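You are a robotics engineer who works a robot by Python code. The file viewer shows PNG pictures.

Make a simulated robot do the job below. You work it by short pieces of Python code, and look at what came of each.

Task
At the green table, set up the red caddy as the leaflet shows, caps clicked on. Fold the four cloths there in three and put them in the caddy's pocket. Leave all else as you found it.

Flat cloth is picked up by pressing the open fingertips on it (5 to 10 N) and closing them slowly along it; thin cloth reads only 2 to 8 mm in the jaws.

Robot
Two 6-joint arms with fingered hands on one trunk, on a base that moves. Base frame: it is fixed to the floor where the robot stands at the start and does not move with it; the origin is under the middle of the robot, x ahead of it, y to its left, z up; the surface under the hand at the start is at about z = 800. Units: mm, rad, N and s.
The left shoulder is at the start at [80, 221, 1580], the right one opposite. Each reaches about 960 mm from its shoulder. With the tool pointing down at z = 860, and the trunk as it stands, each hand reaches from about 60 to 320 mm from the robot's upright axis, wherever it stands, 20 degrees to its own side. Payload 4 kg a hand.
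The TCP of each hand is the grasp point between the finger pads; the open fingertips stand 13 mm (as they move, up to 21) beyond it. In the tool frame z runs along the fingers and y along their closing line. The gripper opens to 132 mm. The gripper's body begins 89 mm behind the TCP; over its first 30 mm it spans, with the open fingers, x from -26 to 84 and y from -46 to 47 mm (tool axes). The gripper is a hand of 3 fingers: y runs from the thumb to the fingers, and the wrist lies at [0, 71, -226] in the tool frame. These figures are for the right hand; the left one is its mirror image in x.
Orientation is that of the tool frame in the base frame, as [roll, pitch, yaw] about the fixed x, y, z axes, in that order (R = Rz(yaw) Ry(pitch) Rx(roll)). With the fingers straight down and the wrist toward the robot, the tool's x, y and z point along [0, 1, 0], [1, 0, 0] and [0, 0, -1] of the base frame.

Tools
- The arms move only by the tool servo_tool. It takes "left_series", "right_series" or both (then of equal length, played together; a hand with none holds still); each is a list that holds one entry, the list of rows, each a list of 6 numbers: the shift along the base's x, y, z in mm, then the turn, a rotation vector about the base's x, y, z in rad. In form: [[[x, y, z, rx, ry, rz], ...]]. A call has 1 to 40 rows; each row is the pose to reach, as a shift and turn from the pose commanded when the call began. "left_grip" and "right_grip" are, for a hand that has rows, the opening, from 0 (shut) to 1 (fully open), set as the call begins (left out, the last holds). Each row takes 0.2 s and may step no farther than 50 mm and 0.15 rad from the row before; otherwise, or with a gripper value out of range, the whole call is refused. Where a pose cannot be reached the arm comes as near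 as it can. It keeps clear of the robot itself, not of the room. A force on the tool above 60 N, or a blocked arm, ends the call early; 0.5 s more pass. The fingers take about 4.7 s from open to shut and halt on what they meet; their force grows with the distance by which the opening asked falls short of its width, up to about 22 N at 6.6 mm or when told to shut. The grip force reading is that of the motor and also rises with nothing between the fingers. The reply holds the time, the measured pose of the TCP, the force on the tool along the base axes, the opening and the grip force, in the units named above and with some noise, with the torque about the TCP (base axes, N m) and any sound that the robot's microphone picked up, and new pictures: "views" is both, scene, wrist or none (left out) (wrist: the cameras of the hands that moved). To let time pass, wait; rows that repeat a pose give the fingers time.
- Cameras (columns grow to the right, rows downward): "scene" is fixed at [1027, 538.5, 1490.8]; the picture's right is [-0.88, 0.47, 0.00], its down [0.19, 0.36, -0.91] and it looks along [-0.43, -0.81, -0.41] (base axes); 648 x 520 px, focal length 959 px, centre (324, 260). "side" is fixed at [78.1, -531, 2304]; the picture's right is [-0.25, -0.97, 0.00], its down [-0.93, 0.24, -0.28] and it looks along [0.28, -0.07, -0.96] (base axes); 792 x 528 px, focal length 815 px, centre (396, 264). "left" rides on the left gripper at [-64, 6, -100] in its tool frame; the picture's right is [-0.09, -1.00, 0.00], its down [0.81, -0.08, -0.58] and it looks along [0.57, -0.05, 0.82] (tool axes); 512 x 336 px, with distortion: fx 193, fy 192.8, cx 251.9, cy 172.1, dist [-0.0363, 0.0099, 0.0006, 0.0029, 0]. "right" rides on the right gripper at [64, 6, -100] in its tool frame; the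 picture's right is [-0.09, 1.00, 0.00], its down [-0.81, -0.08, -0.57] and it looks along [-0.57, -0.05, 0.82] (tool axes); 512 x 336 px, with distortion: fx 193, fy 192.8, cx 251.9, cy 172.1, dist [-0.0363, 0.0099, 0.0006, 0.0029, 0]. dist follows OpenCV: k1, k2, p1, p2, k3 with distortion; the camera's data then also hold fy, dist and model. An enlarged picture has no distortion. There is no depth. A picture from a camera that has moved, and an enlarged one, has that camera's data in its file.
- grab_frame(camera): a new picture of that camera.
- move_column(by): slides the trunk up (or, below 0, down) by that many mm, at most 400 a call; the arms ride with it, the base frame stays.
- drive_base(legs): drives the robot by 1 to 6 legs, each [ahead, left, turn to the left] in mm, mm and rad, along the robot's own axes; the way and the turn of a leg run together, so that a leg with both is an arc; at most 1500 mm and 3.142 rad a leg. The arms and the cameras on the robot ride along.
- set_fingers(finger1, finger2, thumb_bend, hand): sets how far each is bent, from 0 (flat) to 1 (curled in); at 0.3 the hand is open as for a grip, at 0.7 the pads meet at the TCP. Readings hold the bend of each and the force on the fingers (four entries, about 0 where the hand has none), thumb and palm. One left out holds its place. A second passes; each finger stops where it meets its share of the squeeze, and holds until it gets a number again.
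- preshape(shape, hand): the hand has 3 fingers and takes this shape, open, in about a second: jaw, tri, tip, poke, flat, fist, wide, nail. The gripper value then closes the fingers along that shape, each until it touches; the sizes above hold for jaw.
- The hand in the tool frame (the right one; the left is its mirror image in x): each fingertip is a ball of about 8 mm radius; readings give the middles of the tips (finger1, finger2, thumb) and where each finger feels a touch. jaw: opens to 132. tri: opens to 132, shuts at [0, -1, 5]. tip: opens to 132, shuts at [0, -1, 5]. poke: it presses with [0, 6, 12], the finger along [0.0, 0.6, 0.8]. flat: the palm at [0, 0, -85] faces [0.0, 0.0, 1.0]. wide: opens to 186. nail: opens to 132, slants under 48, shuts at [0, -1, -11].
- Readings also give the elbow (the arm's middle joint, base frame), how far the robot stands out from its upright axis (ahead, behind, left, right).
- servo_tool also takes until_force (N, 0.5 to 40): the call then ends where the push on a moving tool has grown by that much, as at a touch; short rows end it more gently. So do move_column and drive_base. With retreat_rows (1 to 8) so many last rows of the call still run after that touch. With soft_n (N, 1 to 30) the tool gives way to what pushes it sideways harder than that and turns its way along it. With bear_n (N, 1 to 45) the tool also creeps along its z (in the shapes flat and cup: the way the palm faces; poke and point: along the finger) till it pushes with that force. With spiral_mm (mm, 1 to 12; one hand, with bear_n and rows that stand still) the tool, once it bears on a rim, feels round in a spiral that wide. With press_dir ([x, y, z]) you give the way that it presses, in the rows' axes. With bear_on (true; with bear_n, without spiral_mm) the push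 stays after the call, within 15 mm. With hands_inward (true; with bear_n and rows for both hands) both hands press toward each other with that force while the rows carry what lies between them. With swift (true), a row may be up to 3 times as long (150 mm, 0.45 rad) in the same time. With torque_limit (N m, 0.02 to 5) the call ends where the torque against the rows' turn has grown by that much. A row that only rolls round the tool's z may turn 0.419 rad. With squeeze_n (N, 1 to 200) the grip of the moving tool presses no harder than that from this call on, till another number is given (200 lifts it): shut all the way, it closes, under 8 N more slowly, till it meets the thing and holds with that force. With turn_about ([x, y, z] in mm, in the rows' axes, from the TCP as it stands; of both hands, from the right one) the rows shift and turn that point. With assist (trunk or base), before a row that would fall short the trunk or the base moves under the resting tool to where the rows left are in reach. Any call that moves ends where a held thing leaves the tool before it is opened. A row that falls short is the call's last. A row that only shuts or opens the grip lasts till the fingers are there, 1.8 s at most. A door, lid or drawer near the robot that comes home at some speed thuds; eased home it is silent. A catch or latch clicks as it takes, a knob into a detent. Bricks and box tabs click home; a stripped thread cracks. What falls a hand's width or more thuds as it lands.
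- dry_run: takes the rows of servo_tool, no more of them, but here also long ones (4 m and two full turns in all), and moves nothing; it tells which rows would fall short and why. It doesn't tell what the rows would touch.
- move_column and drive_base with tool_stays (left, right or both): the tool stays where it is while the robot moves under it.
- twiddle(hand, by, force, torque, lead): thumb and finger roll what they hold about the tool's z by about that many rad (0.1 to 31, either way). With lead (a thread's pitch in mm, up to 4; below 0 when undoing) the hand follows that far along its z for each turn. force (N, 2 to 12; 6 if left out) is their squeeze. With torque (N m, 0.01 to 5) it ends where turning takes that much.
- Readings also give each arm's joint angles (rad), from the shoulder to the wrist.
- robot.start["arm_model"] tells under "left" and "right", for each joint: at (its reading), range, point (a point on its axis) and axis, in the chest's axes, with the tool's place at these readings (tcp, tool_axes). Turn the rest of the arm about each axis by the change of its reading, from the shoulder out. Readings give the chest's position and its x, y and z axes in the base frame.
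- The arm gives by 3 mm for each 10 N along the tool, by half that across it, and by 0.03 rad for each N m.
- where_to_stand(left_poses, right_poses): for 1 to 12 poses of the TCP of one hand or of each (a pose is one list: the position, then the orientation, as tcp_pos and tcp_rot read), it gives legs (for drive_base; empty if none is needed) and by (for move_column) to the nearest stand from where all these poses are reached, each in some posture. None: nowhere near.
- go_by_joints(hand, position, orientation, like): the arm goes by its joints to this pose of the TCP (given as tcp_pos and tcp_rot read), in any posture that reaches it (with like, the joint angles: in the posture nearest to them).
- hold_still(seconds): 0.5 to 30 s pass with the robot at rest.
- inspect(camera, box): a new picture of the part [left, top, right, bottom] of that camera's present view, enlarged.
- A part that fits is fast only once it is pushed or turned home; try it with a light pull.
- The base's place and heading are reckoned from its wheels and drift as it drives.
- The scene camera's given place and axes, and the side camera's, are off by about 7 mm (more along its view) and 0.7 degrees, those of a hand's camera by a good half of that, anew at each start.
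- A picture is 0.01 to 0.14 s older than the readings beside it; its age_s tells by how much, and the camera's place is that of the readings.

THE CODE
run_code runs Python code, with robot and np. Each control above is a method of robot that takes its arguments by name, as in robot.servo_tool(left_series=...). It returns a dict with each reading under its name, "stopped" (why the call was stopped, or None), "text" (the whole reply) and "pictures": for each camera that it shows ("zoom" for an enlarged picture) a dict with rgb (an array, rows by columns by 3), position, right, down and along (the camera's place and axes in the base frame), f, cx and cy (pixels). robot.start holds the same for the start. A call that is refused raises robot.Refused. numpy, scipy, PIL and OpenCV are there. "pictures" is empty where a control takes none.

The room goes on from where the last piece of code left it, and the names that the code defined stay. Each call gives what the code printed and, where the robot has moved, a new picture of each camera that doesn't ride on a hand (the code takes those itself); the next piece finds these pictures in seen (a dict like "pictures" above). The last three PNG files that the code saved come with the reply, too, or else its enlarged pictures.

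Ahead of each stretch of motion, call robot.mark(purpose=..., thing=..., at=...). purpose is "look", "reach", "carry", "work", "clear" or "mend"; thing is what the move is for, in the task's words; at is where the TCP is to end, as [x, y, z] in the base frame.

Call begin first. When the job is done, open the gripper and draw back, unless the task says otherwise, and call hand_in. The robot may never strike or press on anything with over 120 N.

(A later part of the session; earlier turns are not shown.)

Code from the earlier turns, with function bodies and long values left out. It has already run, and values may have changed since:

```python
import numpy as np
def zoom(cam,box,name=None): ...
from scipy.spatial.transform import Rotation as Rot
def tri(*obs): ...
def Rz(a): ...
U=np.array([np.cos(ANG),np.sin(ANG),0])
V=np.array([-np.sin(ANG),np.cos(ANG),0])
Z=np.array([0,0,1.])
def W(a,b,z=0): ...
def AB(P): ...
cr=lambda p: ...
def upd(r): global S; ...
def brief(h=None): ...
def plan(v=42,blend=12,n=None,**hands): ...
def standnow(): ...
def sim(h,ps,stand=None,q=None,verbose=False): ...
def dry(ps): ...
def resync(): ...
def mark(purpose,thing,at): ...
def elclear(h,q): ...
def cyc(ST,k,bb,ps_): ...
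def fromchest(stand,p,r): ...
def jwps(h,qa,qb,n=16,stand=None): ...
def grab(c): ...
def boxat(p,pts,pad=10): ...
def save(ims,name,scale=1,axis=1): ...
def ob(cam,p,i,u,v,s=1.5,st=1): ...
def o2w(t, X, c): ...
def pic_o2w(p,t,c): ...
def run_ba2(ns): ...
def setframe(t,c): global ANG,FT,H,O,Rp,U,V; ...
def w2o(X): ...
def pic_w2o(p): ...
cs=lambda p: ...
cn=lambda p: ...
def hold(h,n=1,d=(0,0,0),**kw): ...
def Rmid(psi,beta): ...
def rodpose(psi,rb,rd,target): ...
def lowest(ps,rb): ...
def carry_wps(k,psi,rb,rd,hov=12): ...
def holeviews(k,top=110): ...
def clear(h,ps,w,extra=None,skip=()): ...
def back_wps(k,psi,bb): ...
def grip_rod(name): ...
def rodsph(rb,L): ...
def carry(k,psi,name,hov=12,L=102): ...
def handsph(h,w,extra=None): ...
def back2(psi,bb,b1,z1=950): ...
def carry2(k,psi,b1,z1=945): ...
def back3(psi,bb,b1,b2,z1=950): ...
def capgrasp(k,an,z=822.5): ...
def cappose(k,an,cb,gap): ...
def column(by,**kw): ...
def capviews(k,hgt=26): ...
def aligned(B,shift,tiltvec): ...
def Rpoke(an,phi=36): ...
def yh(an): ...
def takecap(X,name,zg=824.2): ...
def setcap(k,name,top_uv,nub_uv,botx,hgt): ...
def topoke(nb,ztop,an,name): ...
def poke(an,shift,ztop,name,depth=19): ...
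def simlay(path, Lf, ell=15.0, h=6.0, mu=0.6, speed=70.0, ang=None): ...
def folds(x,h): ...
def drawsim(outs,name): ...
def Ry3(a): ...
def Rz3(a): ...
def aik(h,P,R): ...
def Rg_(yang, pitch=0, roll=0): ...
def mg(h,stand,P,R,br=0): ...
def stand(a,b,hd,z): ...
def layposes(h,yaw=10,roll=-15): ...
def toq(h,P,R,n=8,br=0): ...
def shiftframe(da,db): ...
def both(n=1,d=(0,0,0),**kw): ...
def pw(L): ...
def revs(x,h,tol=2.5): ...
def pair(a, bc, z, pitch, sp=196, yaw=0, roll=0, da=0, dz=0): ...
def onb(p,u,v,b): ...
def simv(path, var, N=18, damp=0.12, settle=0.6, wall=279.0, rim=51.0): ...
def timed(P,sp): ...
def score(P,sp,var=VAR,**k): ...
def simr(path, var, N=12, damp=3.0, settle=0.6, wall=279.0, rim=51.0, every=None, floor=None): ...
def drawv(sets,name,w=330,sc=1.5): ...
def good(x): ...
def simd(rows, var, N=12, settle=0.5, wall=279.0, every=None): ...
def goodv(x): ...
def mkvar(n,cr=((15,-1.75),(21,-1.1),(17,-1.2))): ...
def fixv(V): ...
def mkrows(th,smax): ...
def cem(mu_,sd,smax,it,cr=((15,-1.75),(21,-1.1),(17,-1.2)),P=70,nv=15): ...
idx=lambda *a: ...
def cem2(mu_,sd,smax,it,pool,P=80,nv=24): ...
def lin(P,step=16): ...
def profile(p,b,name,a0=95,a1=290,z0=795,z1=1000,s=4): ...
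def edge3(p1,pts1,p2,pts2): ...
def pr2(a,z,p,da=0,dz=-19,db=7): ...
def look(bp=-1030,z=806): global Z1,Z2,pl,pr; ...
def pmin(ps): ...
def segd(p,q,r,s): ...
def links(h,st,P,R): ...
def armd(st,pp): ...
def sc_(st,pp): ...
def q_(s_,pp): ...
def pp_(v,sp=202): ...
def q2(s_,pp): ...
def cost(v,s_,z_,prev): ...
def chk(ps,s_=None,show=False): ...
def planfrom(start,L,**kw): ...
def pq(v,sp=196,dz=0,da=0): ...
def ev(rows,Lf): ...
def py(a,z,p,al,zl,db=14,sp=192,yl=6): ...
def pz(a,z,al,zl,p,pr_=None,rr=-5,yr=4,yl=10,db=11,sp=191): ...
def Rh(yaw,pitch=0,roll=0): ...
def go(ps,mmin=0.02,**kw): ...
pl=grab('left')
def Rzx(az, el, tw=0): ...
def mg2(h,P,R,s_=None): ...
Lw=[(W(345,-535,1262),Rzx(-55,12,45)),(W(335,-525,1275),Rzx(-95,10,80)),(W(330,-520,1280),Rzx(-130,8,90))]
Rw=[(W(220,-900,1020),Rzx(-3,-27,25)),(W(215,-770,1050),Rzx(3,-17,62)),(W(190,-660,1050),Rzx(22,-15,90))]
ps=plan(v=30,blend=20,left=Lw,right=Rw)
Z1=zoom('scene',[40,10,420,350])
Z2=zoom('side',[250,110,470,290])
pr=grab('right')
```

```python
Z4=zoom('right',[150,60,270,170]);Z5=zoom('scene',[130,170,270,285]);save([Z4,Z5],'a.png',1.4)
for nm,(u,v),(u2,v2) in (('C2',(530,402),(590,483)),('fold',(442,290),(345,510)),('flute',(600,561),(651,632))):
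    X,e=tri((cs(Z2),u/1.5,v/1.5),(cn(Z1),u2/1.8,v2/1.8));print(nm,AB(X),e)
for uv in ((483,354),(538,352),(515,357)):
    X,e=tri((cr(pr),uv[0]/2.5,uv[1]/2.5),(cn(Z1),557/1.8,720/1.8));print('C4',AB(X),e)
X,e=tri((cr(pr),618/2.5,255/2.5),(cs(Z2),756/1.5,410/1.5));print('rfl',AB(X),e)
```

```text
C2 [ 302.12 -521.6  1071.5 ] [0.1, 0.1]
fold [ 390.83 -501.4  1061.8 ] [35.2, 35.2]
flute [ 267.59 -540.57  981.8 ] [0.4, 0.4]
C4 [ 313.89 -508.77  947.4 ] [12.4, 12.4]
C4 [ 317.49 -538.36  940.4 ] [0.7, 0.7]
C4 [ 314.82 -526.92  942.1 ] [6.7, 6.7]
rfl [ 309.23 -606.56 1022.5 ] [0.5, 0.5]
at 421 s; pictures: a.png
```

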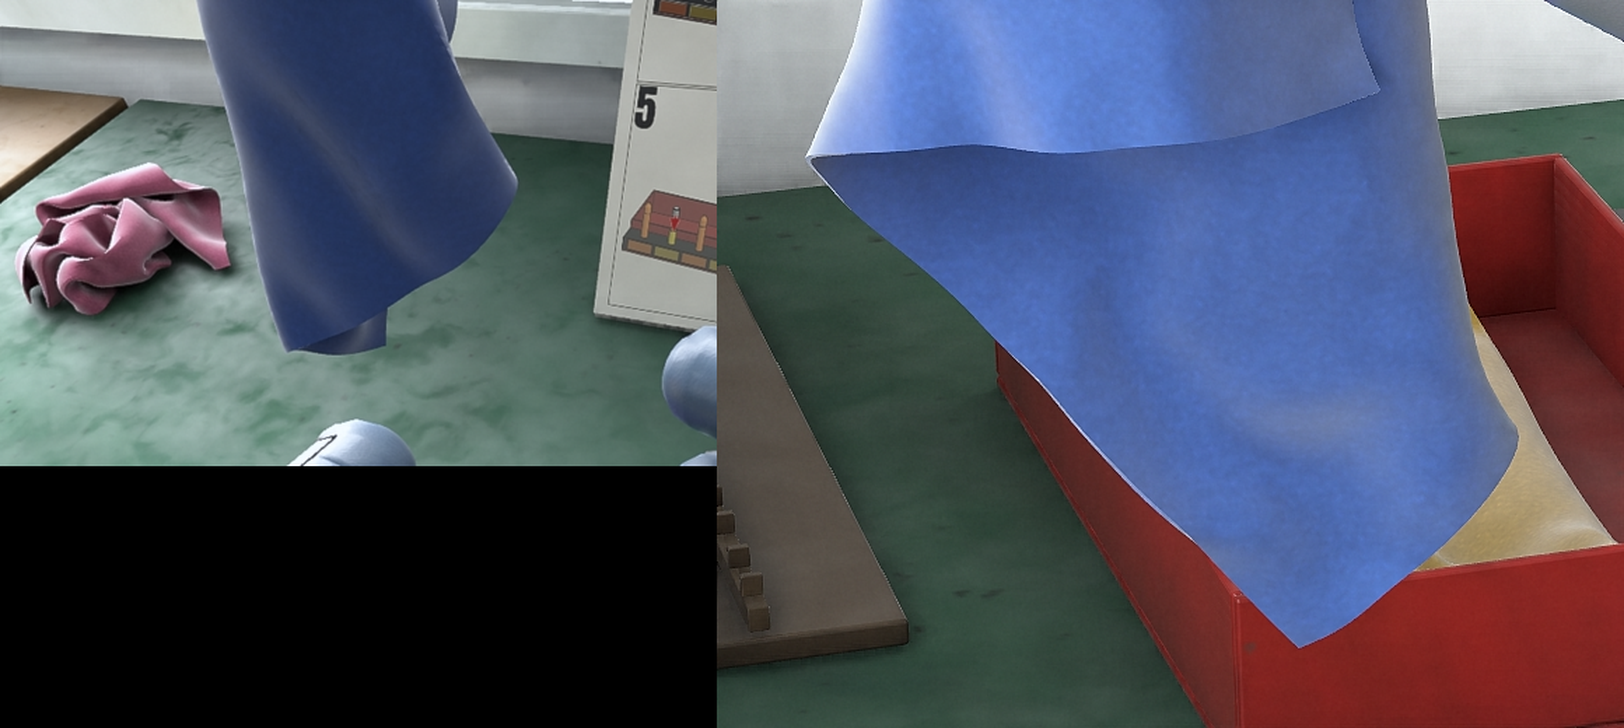

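```python
for uv in ((581,130),(578,160),(575,100)):
    X,e=tri((cr(pr),uv[0]/2.5,uv[1]/2.5),(cn(Z1),345/1.8,510/1.8));print('far fold',AB(X),e)
for dz in (40,70,100):
    print(dz,round(mg2('left',W(330,-520,1280+dz),Rzx(-130,8,90)),2),[(el,round(mg2('right',W(311,-533,962+dz),Rzx(0,el,90)),2),AB(W(311,-533,962+dz)+Rzx(0,el,90)@[0,71,-226]).round()) for el in (20,30,40)])
R=Rzx(0,30,90);P=W(311,-533,1032)
ps=plan(v=30,blend=20,left=[(W(330,-520,1350),Rzx(-130,8,90))],right=[(W(215,-590,1010),Rzx(10,12,90)),(P-R[:,2]*55,R)]);print(chk(ps,show=True),clear('right',ps['right'],40))
print([AB(fromchest(standnow(),links('right',standnow(),*p)[i],np.eye(3))[0]).round() for p in ps['right'][-1:] for i in (1,2)])
```

```text
far fold [ 410.64 -551.37 1051.  ] [9.7, 9.7]
far fold [ 405.37 -554.05 1043.2 ] [17.5, 17.5]
far fold [ 415.33 -544.02 1059.5 ] [3.3, 3.3]
40 0.58 [(20, np.float64(0.47), array([  99., -604.,  925.])), (30, np.float64(0.39), array([ 115., -604.,  889.])), (40, np.float64(0.31), array([ 138., -604.,  857.]))]
70 0.61 [(20, np.float64(0.39), array([  99., -604.,  955.])), (30, np.float64(0.43), array([ 115., -604.,  919.])), (40, np.float64(0.36), array([ 138., -604.,  887.]))]
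100 0.61 [(20, np.float64(0.33), array([  99., -604.,  985.])), (30, np.float64(0.47), array([ 115., -604.,  949.])), (40, np.float64(0.39), array([ 138., -604.,  917.]))]
[[  0.48   0.5    0.52   0.54   0.56   0.58   0.59   0.61   0.61   0.61   0.61]
 [  0.13   0.14   0.17   0.22   0.27   0.33   0.38   0.39   0.36   0.33   0.37]
 [494.16 494.88 493.94 490.16 482.85 473.34 460.11 444.63 429.99 418.44 413.5 ]]
{'n': 11, 'l': (np.float64(0.48), 0), 'r': (np.float64(0.13), 0), 'd': (414, 10)} {'table': (29, 10.75, 8)}
[array([-216., -653., 1080.]), array([  68., -604.,  892.])]
at 421 s; pictures: none, as the robot has not moved
```

```python
R=Rzx(0,30,90);P=W(311,-533,1062)
ps=plan(v=30,blend=20,left=[(W(330,-520,1380),Rzx(-130,8,90))],right=[(W(215,-590,1025),Rzx(10,12,90)),(P-R[:,2]*55,R)])
mark('reach','blue cloth',P)
go(ps);upd(robot.hold_still(seconds=1.0));brief()
Z1=zoom('scene',[150,110,330,255]);pr=grab('right');sd=grab('side');save([Z1],'a.png',1.8);save([pr],'c.png',2.5)
```

```text
{'n': 11, 'l': (np.float64(0.48), 0), 'r': (np.float64(0.13), 0), 'd': (404, 10)}
t=424.4 stop=None
left: ab=[ 329.5  -519.53 1380.1 ] F=[1.0, -0.6, -0.5] M=[-0.01, 0.02, -0.32] w=0.0 gf=12.4 ff=[0.0, 0.0, 0.1, 0.1, 0.1, 0.0] tips=[[-12.6, 3.4, 4.8], [12.2, 4.7, 5.7], [-0.5, -8.0, 4.2]] q=[0.274, 0.431, 0.0, 1.941, 1.552, -1.401, -2.264]
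right: ab=[ 263.77 -533.04 1034.  ] F=[0.1, -0.7, 0.1] M=[-0.08, -0.07, 0.09] w=39.4 gf=0.1 ff=[0.0, 0.0, 0.0, 0.0, 0.0, 0.0] tips=[[12.2, 28.1, 4.8], [-11.6, 27.9, 5.2], [0.4, -29.7, 3.6]] q=[-0.578, -0.171, 0.0, 1.374, 2.464, -0.955, -1.239]
at 424 s; pictures: scene, side, a.png, c.png
```

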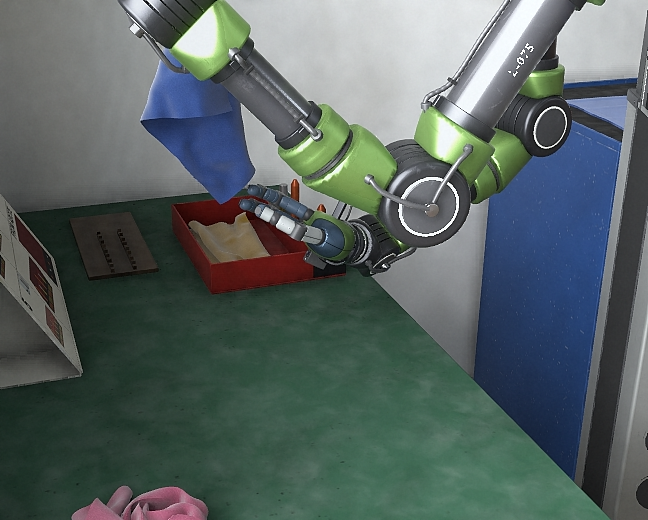

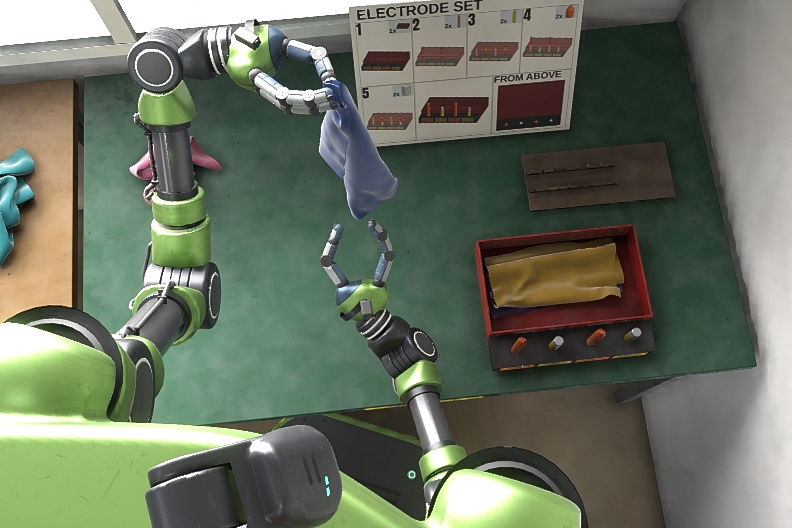

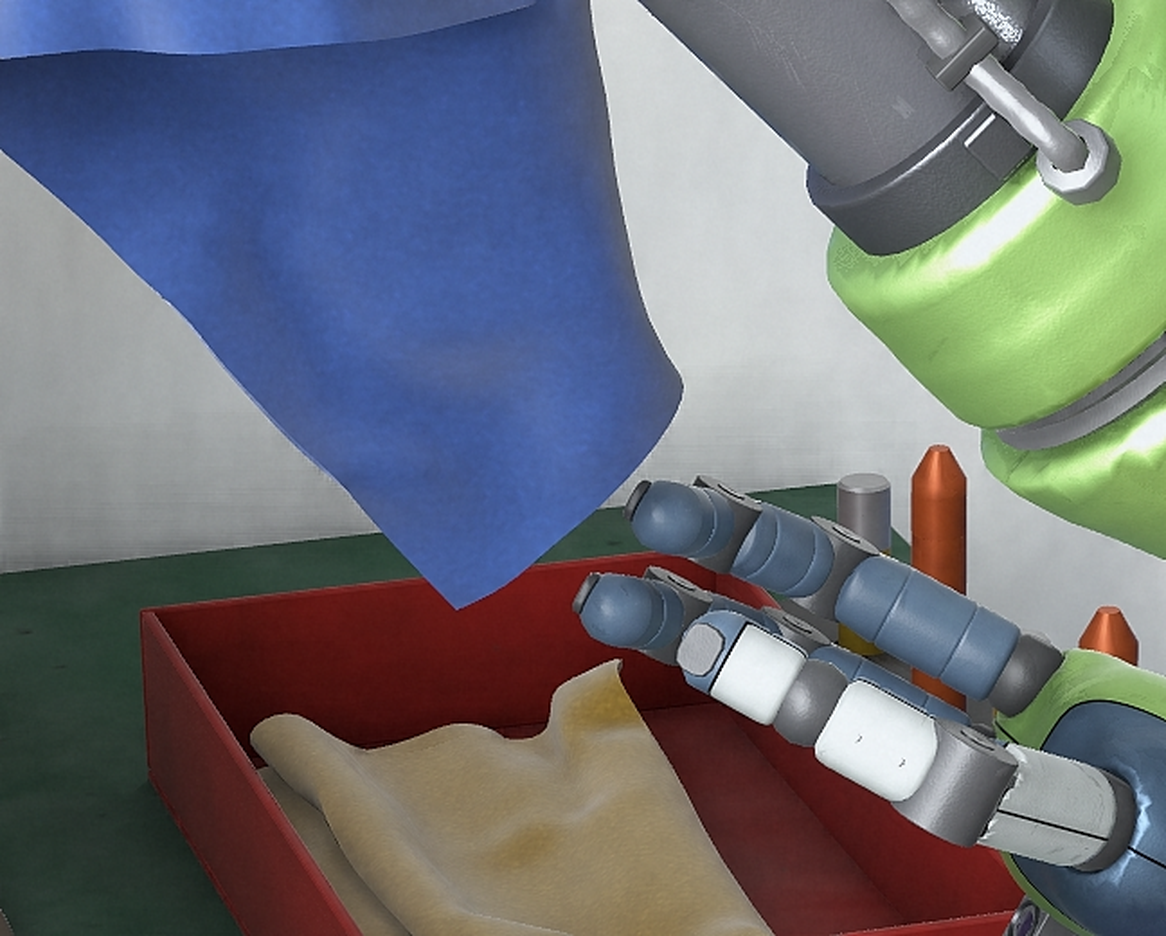

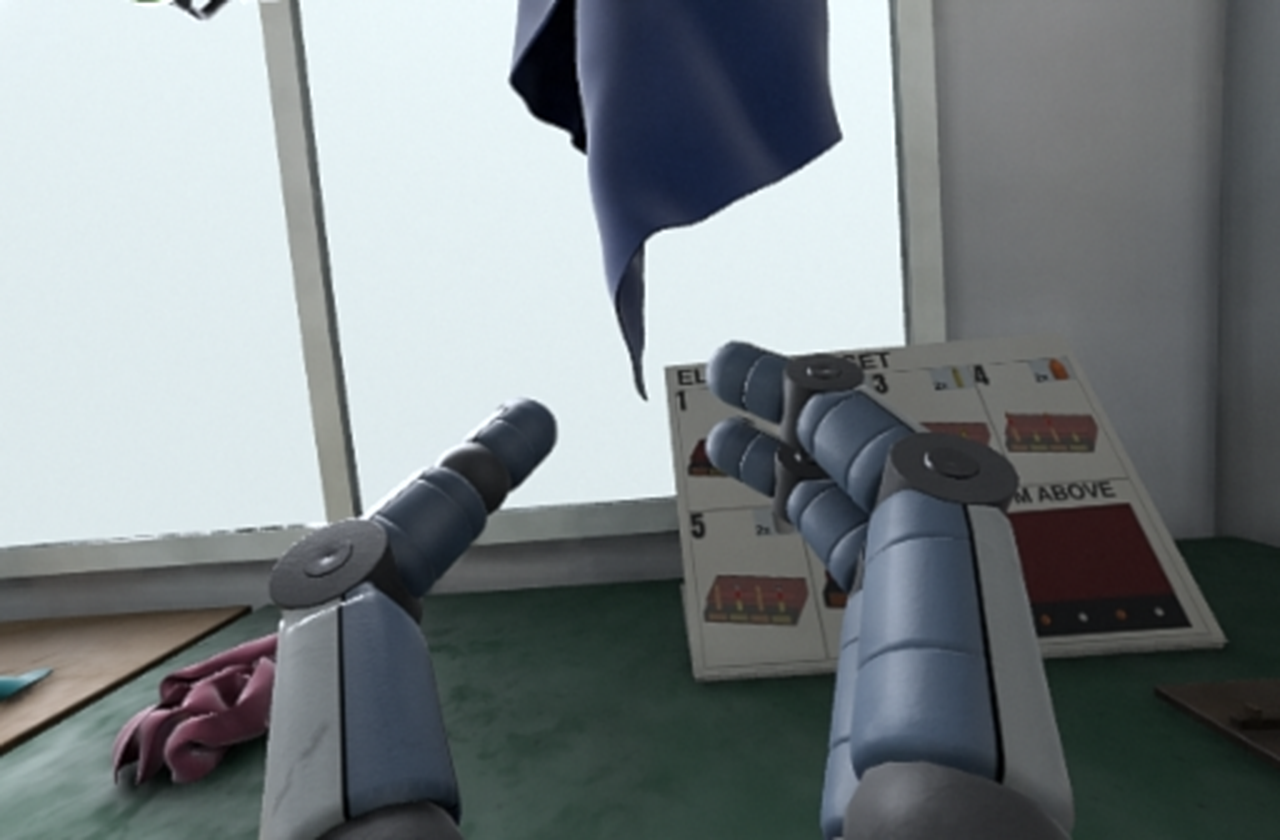

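```python
X,e=tri((cr(pr),647/2.5,400/2.5),(cn(Z1),458/1.8,609/1.8));C=AB(X);print(C,e)
s_pt=onb(cn(Z1),570/1.8,535/1.8,C[1]+6);l_pt=onb(cn(Z1),350/1.8,492/1.8,C[1]);print(s_pt,l_pt)
e2=(s_pt-C)*[1,0,1];e2/=np.linalg.norm(e2);e1=(l_pt-C)*[1,0,1];e1/=np.linalg.norm(e1);print(e1,e2)
T=C+12*e1+20*e2+[0,3,0];print(T)
R=Rzx(0,35,90)
ps=plan(v=16,blend=5,right=[(W(*T)-R[:,2]*25,R),(W(*T),R)])
go(ps);hold('right',2,grip={'right':0},squeeze_n=12);hold('right',4);brief()
Z1=zoom('scene',[170,130,290,226]);pr=grab('right');save([Z1],'a.png',1.5);save([pr],'c.png',2.5)
```

```text
[ 314.8  -537.94 1039.7 ] [0.6, 0.6]
[ 291.91 -531.94 1056.27] [ 336.98 -537.94 1068.63]
[0.61 0.   0.79] [-0.81  0.    0.59]
[ 305.9  -534.94 1060.95]
{'n': 5, 'l': (np.float64(0.61), 0), 'r': (np.float64(0.34), 0), 'd': (392, 4)}
t=430.0 stop=None
left: ab=[ 329.59 -519.41 1380.1 ] F=[0.8, -0.7, -0.4] M=[0.01, 0.03, -0.28] w=0.0 gf=12.8 ff=[0.1, 0.1, 0.1, 0.0, 0.1, 0.0] tips=[[-12.6, 3.4, 4.8], [12.2, 4.7, 5.7], [-0.5, -8.0, 4.2]] q=[0.274, 0.429, 0.0, 1.943, 1.552, -1.401, -2.264]
right: ab=[ 305.38 -534.97 1060.9 ] F=[0.5, -0.1, 0.2] M=[-0.05, -0.09, 0.01] w=0.0 gf=11.9 ff=[0.0, 0.0, 0.0, 0.0, 0.0, 0.1] tips=[[11.6, 4.3, 5.1], [-12.2, 3.5, 7.0], [0.3, -6.2, 5.1]] q=[-0.545, -0.051, 0.0, 1.29, 2.447, -1.011, -1.253]
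at 430 s; pictures: scene, side, a.png, c.png
```

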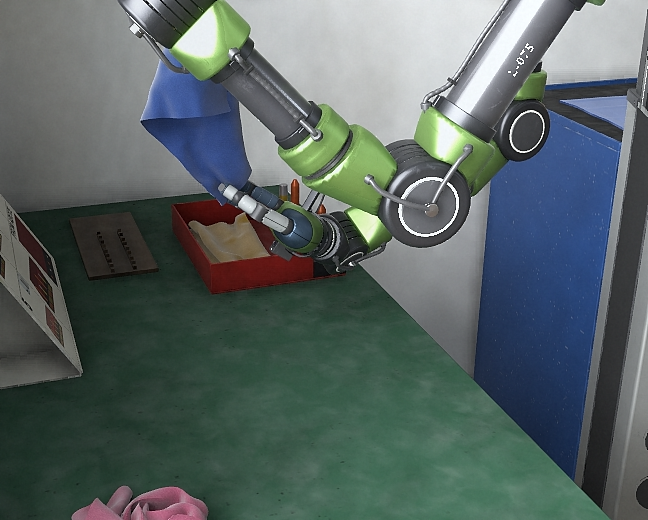

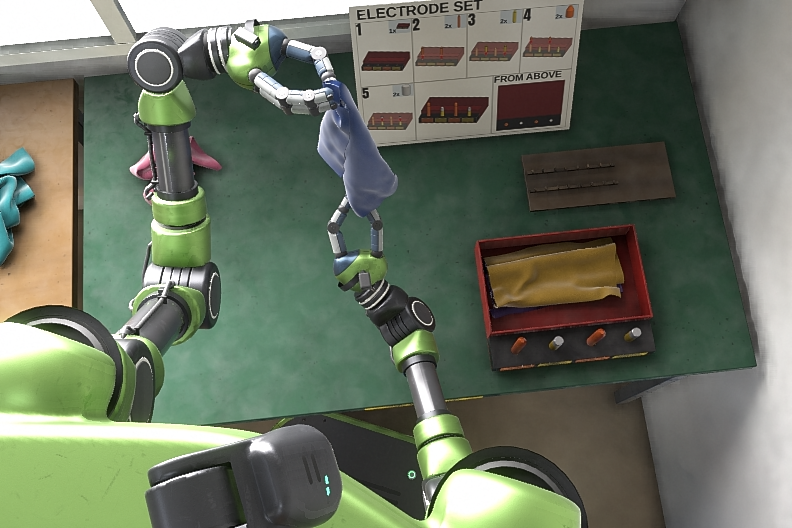

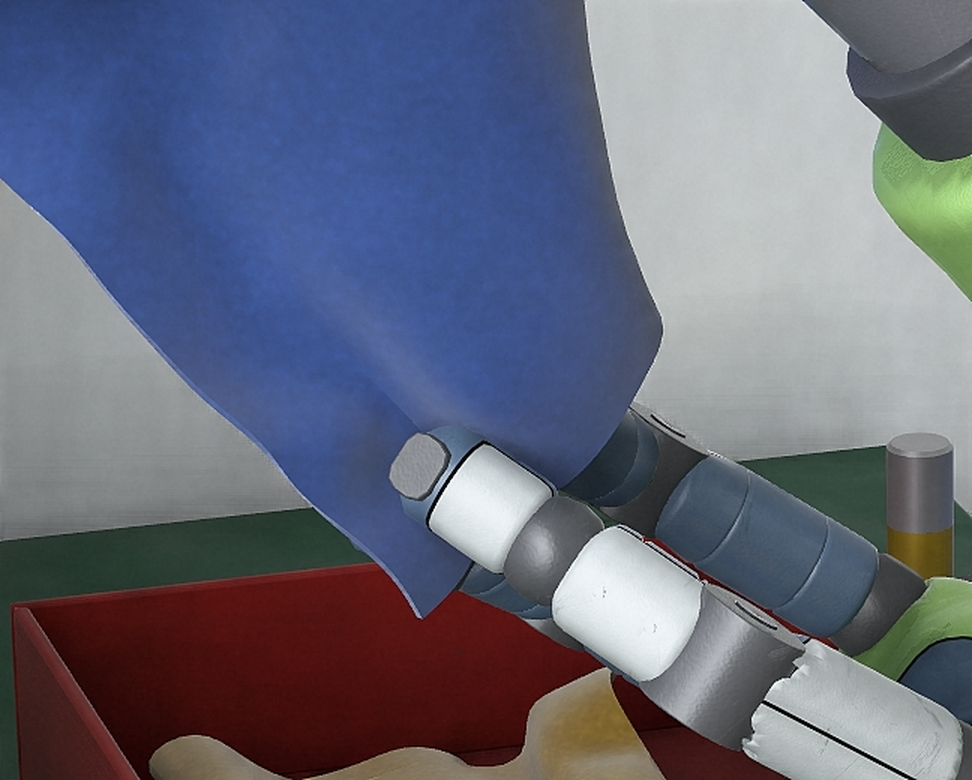

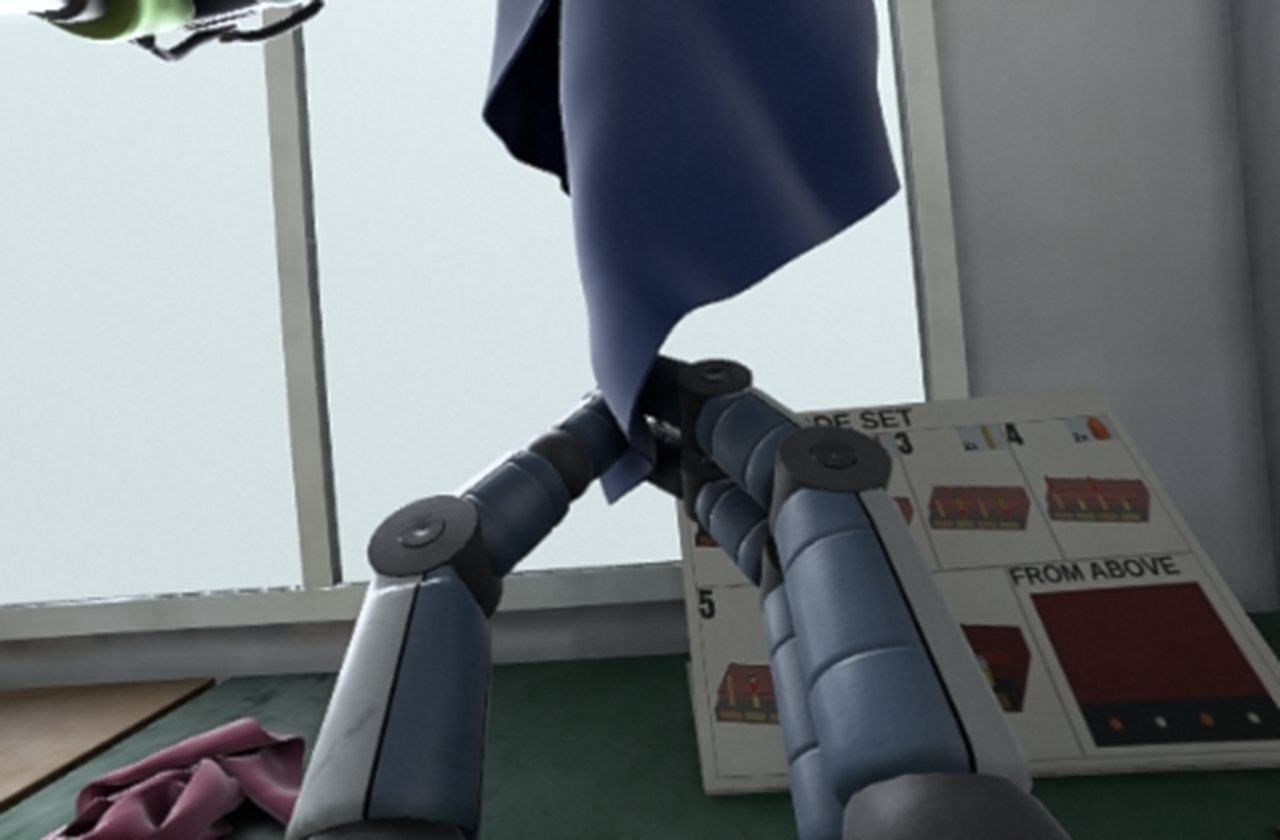

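```python
resync()
Rw=[(W(295,-600,1125),Rzx(5,18,35)),(W(285,-635,1195),Rzx(12,5,-30)),(W(285,-620,1245),Rzx(15,-5,-95))]
Lw=[(W(350,-405,1325),Rzx(-115,5,90)),(W(385,-355,1185),Rzx(-100,0,90)),(W(390,-410,1040),Rzx(-90,-5,90))]
ps=plan(v=30,blend=40,left=Lw,right=Rw);print(chk(ps,show=True));print(np.round([np.linalg.norm(a[0]-b[0]) for a,b in zip(ps['left'],ps['right'])]))
print(sim('right',ps['right']),sim('left',ps['left']))
```

```text
[[  0.6    0.6    0.59   0.59   0.58   0.57   0.57   0.57   0.56   0.56   0.56   0.56   0.55   0.52   0.49   0.45   0.42   0.39   0.36   0.32   0.29
    0.26   0.23   0.2    0.17   0.14   0.11   0.07   0.04   0.01  -0.02  -0.05  -0.08  -0.1 ]
 [  0.46   0.45   0.37   0.3    0.32   0.34   0.36   0.37   0.38   0.38   0.38   0.38   0.38   0.38   0.37   0.34   0.31   0.28   0.26   0.23   0.21
    0.2    0.19   0.18   0.18   0.17   0.17   0.16   0.16   0.16   0.16   0.15   0.15   0.15]
 [393.61 398.38 404.03 409.77 415.46 420.91 425.97 430.49 434.41 436.91 438.29 439.7  439.7  438.89 437.67 436.15 433.67 430.61 427.32 423.74 419.83
  415.53 410.91 406.16 401.49 397.03 392.84 388.99 385.49 382.36 379.6  377.23 375.48 374.79]]
{'n': 34, 'l': (np.float64(-0.1), 33), 'r': (np.float64(0.15), 33), 'd': (375, 33)}
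[316. 307. 298. 291. 285. 280. 277. 275. 274. 273. 271. 270. 268. 267. 266. 267. 268. 271. 275. 279. 282. 285. 285. 285. 285. 285. 286. 287. 290.
 293. 298. 303. 309. 312.]
{'worst': (np.float64(0.15), 31, array([-0.55, -0.19,  0.  ,  2.41, -0.78, -0.91, -0.99])), 'err': np.float64(0.0), 'jump': np.float64(0.2), 'q': array([-0.56, -0.19,  0.  ,  2.41, -0.83, -0.86, -1.07])} {'worst': (np.float64(0.0), 30, array([ 0.61, -0.03,  0.  ,  1.73,  1.45, -1.12, -3.  ])), 'err': np.float64(0.099), 'jump': np.float64(0.03), 'q': array([ 0.57, -0.06,  0.  ,  1.68,  1.46, -1.05, -3.  ])}
at 430 s; pictures: none, as the robot has not moved
```

```python
Lw=[(W(350,-405,1325),Rzx(-110,5,85)),(W(380,-355,1185),Rzx(-90,0,75)),(W(375,-420,1035),Rzx(-70,-5,65))]
ps=plan(v=34,blend=40,left=Lw,right=Rw);print(np.round([np.linalg.norm(a[0]-b[0]) for a,b in zip(ps['left'],ps['right'])]).max())
mark('work','blue cloth',Rw[-1][0])
go(ps);brief()
Z1=zoom('scene',[60,10,440,350]);save([Z1],'a.png',1.8);Z2=zoom('side',[230,110,470,300]);save([Z2],'b.png',1.5)
```

```text
316.0
{'n': 31, 'l': (np.float64(0.06), 30), 'r': (np.float64(0.15), 30), 'd': (379, 28)}
t=436.8 stop=None
left: ab=[ 374.53 -420.71 1034.5 ] F=[0.7, 1.5, 0.0] M=[-0.07, -0.01, -0.25] w=0.0 gf=12.4 ff=[0.0, 0.0, 0.0, 0.0, 0.0, 0.1] tips=[[-11.6, 4.2, 6.8], [12.2, 4.7, 5.7], [-0.5, -8.0, 4.2]] q=[0.44, -0.291, 0.0, 1.969, 0.895, -0.733, -2.253]
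right: ab=[ 285.57 -620.31 1244.9 ] F=[-0.7, -1.2, -1.0] M=[-0.02, -0.18, 0.27] w=0.0 gf=12.2 ff=[0.1, 0.0, 0.0, 0.1, 0.0, 0.0] tips=[[12.2, 3.2, 6.2], [-12.2, 3.5, 7.0], [0.2, -4.9, 4.8]] q=[-0.562, -0.19, 0.0, 2.419, -0.829, -0.869, -1.072]
at 439 s; pictures: scene, side, a.png, b.png
```

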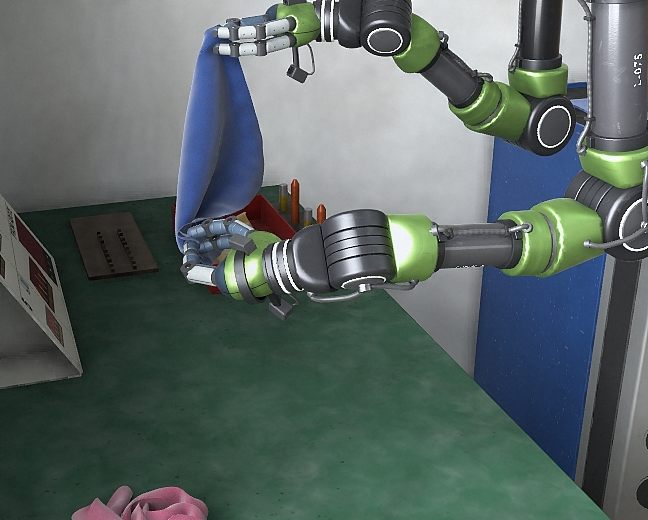

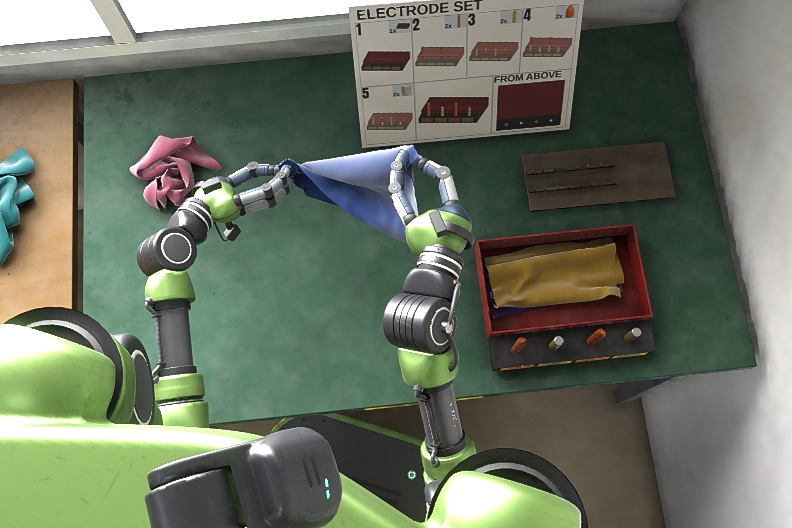

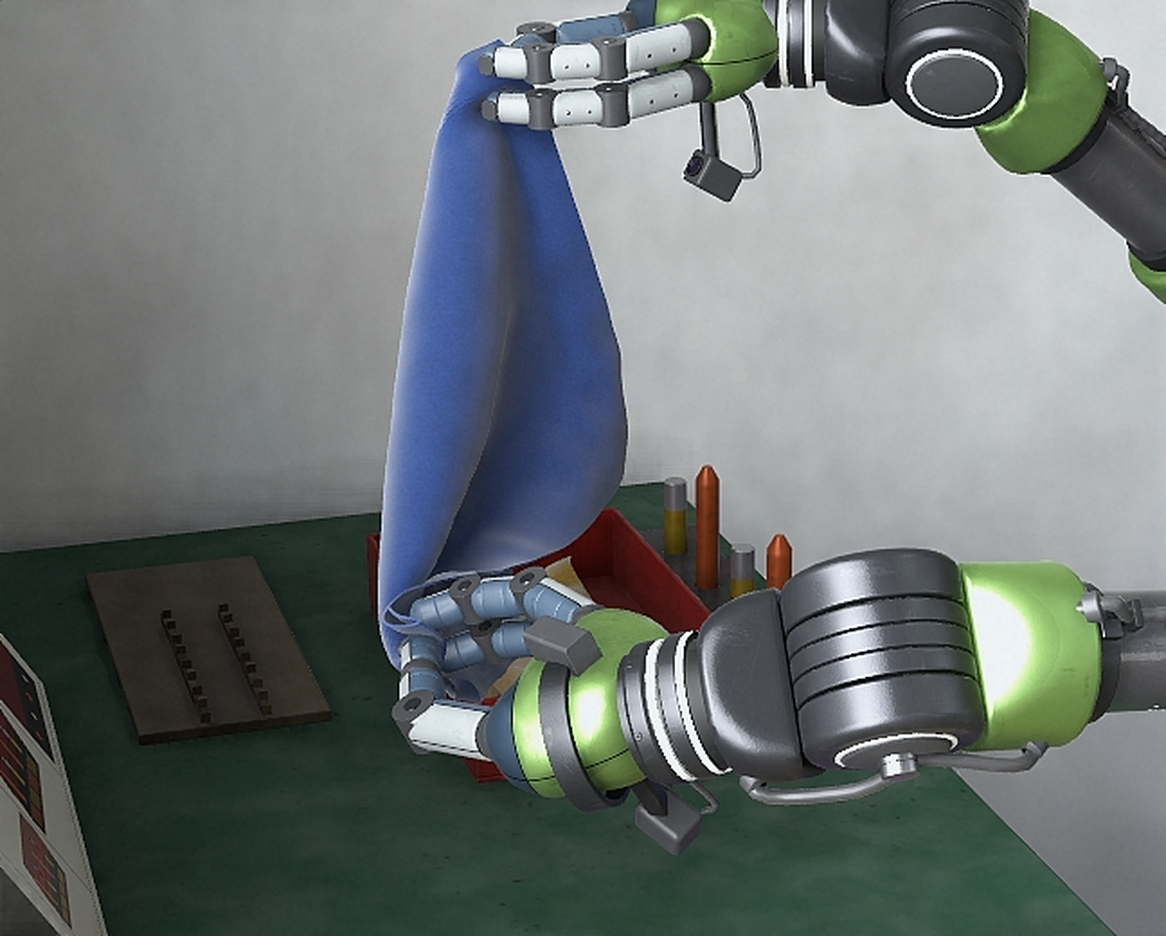

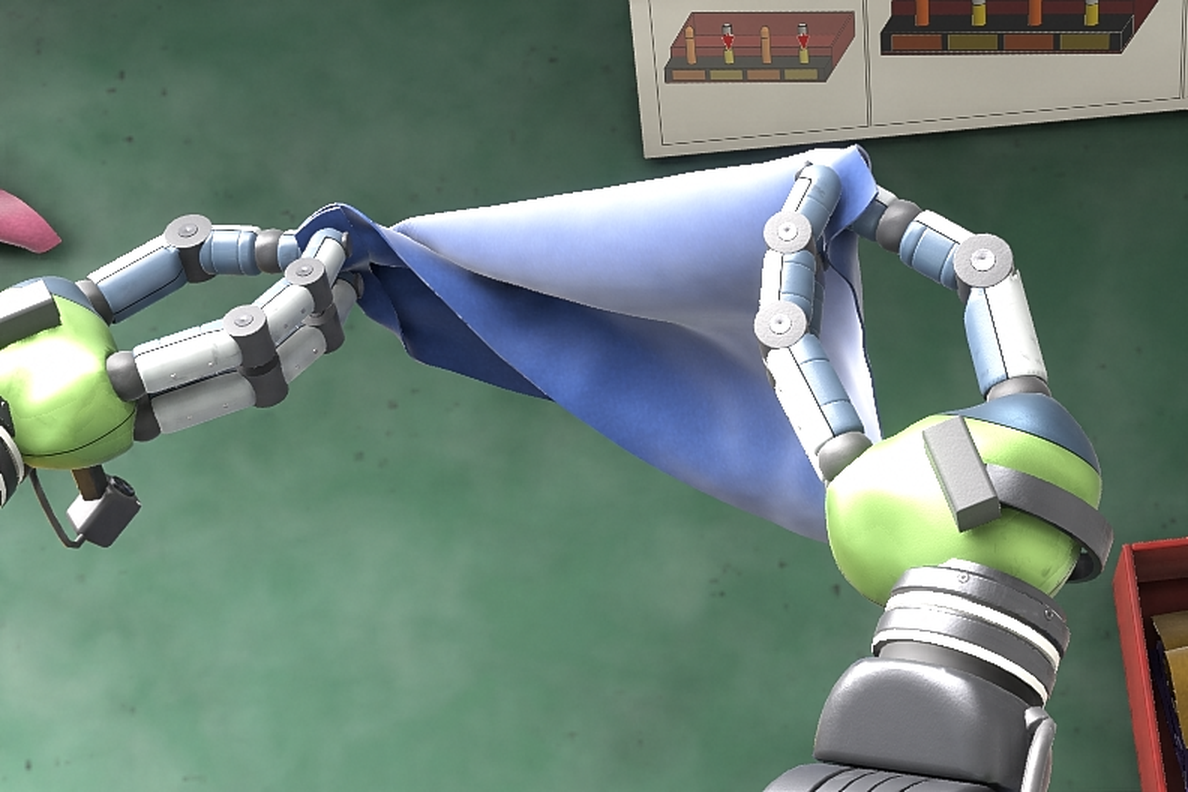

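```python
Rw=[(W(300,-610,1255),Rzx(25,-5,-122))]
Lw=[(W(368,-425,1030),Rzx(-68,-5,66)),(W(300,-400,1030),Rzx(-60,-5,72))]
ps=plan(v=12,blend=5,left=Lw,right=Rw)
mark('clear','blue cloth',Lw[-1][0])
go(ps,grip={'left':0.3});upd(robot.hold_still(seconds=2));brief()
Z1=zoom('scene',[60,10,440,350]);save([Z1],'a.png',1.8);Z2=zoom('side',[280,110,480,270]);save([Z2],'b.png',1.5);pl=grab('left');pr=grab('right');save([pl,pr],'c.png',1.7)
```

```text
{'n': 15, 'l': (np.float64(-0.23), 14), 'r': (np.float64(0.15), 0), 'd': (380, 0)}
Traceback (most recent call last):
  File "code226", line 5, in <module>
    go(ps,grip={'left':0.3});upd(robot.hold_still(seconds=2));brief()
    ~~^^^^^^^^^^^^^^^^^^^^^^
  File "code212", line 4, in go
    assert c['l'][0]>=mmin or 'left' not in ps,'left margin'
           ^^^^^^^^^^^^^^^^^^^^^^^^^^^^^^^^^^^
AssertionError: left margin
at 439 s; pictures: none, as the robot has not moved
```

```python
for el in (-30,0):
  print('el',el,'az',(20,0,-20,-40,-60,-80,-100,-120,-140))
  for a_,b_ in ((250,-560),(330,-560),(400,-560),(250,-660),(330,-660),(400,-660),(400,-450)):
    print('  ',a_,b_,' '.join('%5.2f'%mg2('left',W(a_,b_,1030),Rzx(az,el,90)) for az in (20,0,-20,-40,-60,-80,-100,-120,-140)))
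print('right')
for a_,b_ in ((330,-610),(400,-610),(330,-700)):
    for tw in (-120,-60,0): print('  ',a_,b_,tw,' '.join('%5.2f'%mg2('right',W(a_,b_,1260),Rzx(az,0,tw)) for az in (100,80,60,40,20,0,-20,-40,-60,-80)))
```

```text
el -30 az (20, 0, -20, -40, -60, -80, -100, -120, -140)
   250 -560 -0.43 -0.16  0.17  0.41  0.33  0.34  0.26  0.03 -0.13
   330 -560 -0.27  0.01  0.36  0.40  0.39  0.28  0.27 -0.02 -0.04
   400 -560 -0.15  0.15  0.51  0.47  0.39  0.58  0.21 -0.10  0.07
   250 -660 -0.42 -0.18  0.12  0.49  0.39  0.39  0.37  0.19 -0.09
   330 -660 -0.27 -0.03  0.29  0.67  0.50  0.53  0.51  0.08 -0.08
   400 -660 -0.14  0.10  0.42  0.80  0.76  0.79  0.38 -0.03  0.07
   400 -450 -0.06  0.28  0.32  0.30  0.20  0.36  0.03 -0.09  0.11
el 0 az (20, 0, -20, -40, -60, -80, -100, -120, -140)
   250 -560 -0.40 -0.11  0.25  0.69  0.62  0.37 -0.06 -0.10 -0.07
   330 -560 -0.24  0.09  0.39  0.52  0.42  0.03 -0.09 -0.07  0.02
   400 -560 -0.11  0.24  0.57  0.33  0.29 -0.05 -0.06  0.01  0.04
   250 -660 -0.37 -0.14  0.21  0.40  0.54  0.46 -0.05 -0.08 -0.03
   330 -660 -1.00  0.02  0.40  0.52  0.33  0.30 -0.06 -0.03  0.10
   400 -660 -1.00  0.15  0.54  0.72  0.60  0.17 -0.00  0.08 -1.00
   400 -450  0.01  0.39  0.40  0.30  0.14 -0.08 -0.08 -0.01  0.16
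right
   330 -610 -120 -0.01 -0.07 -0.13  0.28  0.33  0.40  0.57  0.34  0.01 -0.32
   330 -610 -60  0.36  0.57  0.47  0.28  0.21  0.28  0.31  0.02 -0.25 -0.51
   330 -610 0 -0.22 -0.07  0.09  0.24  0.23  0.19  0.29  0.18  0.02 -0.14
   400 -610 -120  0.14  0.05 -0.06  0.26  0.53  0.59  0.75  0.36 -0.01 -1.00
   400 -610 -60  0.45  0.65  0.69  0.49  0.42  0.48  0.38  0.09 -0.19 -0.41
   400 -610 0 -0.07  0.03  0.18  0.32  0.44  0.40  0.40  0.27  0.12 -0.02
   330 -700 -120  0.02 -0.04 -0.10 -0.02  0.35  0.35  0.48  0.51  0.17 -0.16
   330 -700 -60  0.26  0.47  0.59  0.36  0.23  0.23  0.36  0.16 -0.12 -0.39
   330 -700 0 -0.27 -0.14  0.01  0.17  0.29  0.19  0.23  0.25  0.09 -0.06
at 439 s; pictures: none, as the robot has not moved
```

```python
Rw=[(W(335,-615,1260),Rzx(20,-5,-122))]
Lw=[(W(376,-428,1032),Rzx(-66,-6,66)),(W(358,-425,1036),Rzx(-48,-10,78))]
ps=plan(v=10,blend=5,left=Lw,right=Rw)
mark('clear','blue cloth',Lw[-1][0])
go(ps,grip={'left':0.3});upd(robot.hold_still(seconds=2));brief()
Z1=zoom('scene',[60,10,440,350]);save([Z1],'a.png',1.8);Z2=zoom('side',[280,90,480,250]);save([Z2],'b.png',1.5);pl=grab('left');pr=grab('right');save([pl,pr],'c.png',1.7)
```

```text
{'n': 17, 'l': (np.float64(0.05), 5), 'r': (np.float64(0.16), 0), 'd': (367, 16)}
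t=444.9 stop=None
left: ab=[ 358.3  -425.09 1036.1 ] F=[1.5, 1.9, -0.4] M=[-0.15, -0.05, -0.4] w=39.7 gf=0.1 ff=[0.0, 0.1, 0.0, 0.0, 0.0, 0.1] tips=[[-12.4, 27.2, 5.4], [11.7, 27.0, 5.1], [-0.2, -29.3, 3.8]] q=[0.08, -0.48, 0.0, 2.117, -0.531, -0.389, -0.976]
right: ab=[ 335.31 -615.59 1260.  ] F=[-0.8, -1.2, -0.9] M=[-0.01, -0.15, 0.25] w=0.0 gf=11.6 ff=[0.0, 0.0, 0.0, 0.1, 0.1, 0.1] tips=[[12.2, 3.2, 6.2], [-12.2, 3.5, 7.0], [0.2, -4.9, 4.8]] q=[-0.447, -0.086, 0.0, 2.264, -0.754, -0.426, -1.442]
at 449 s; pictures: scene, side, a.png, b.png, c.png
```

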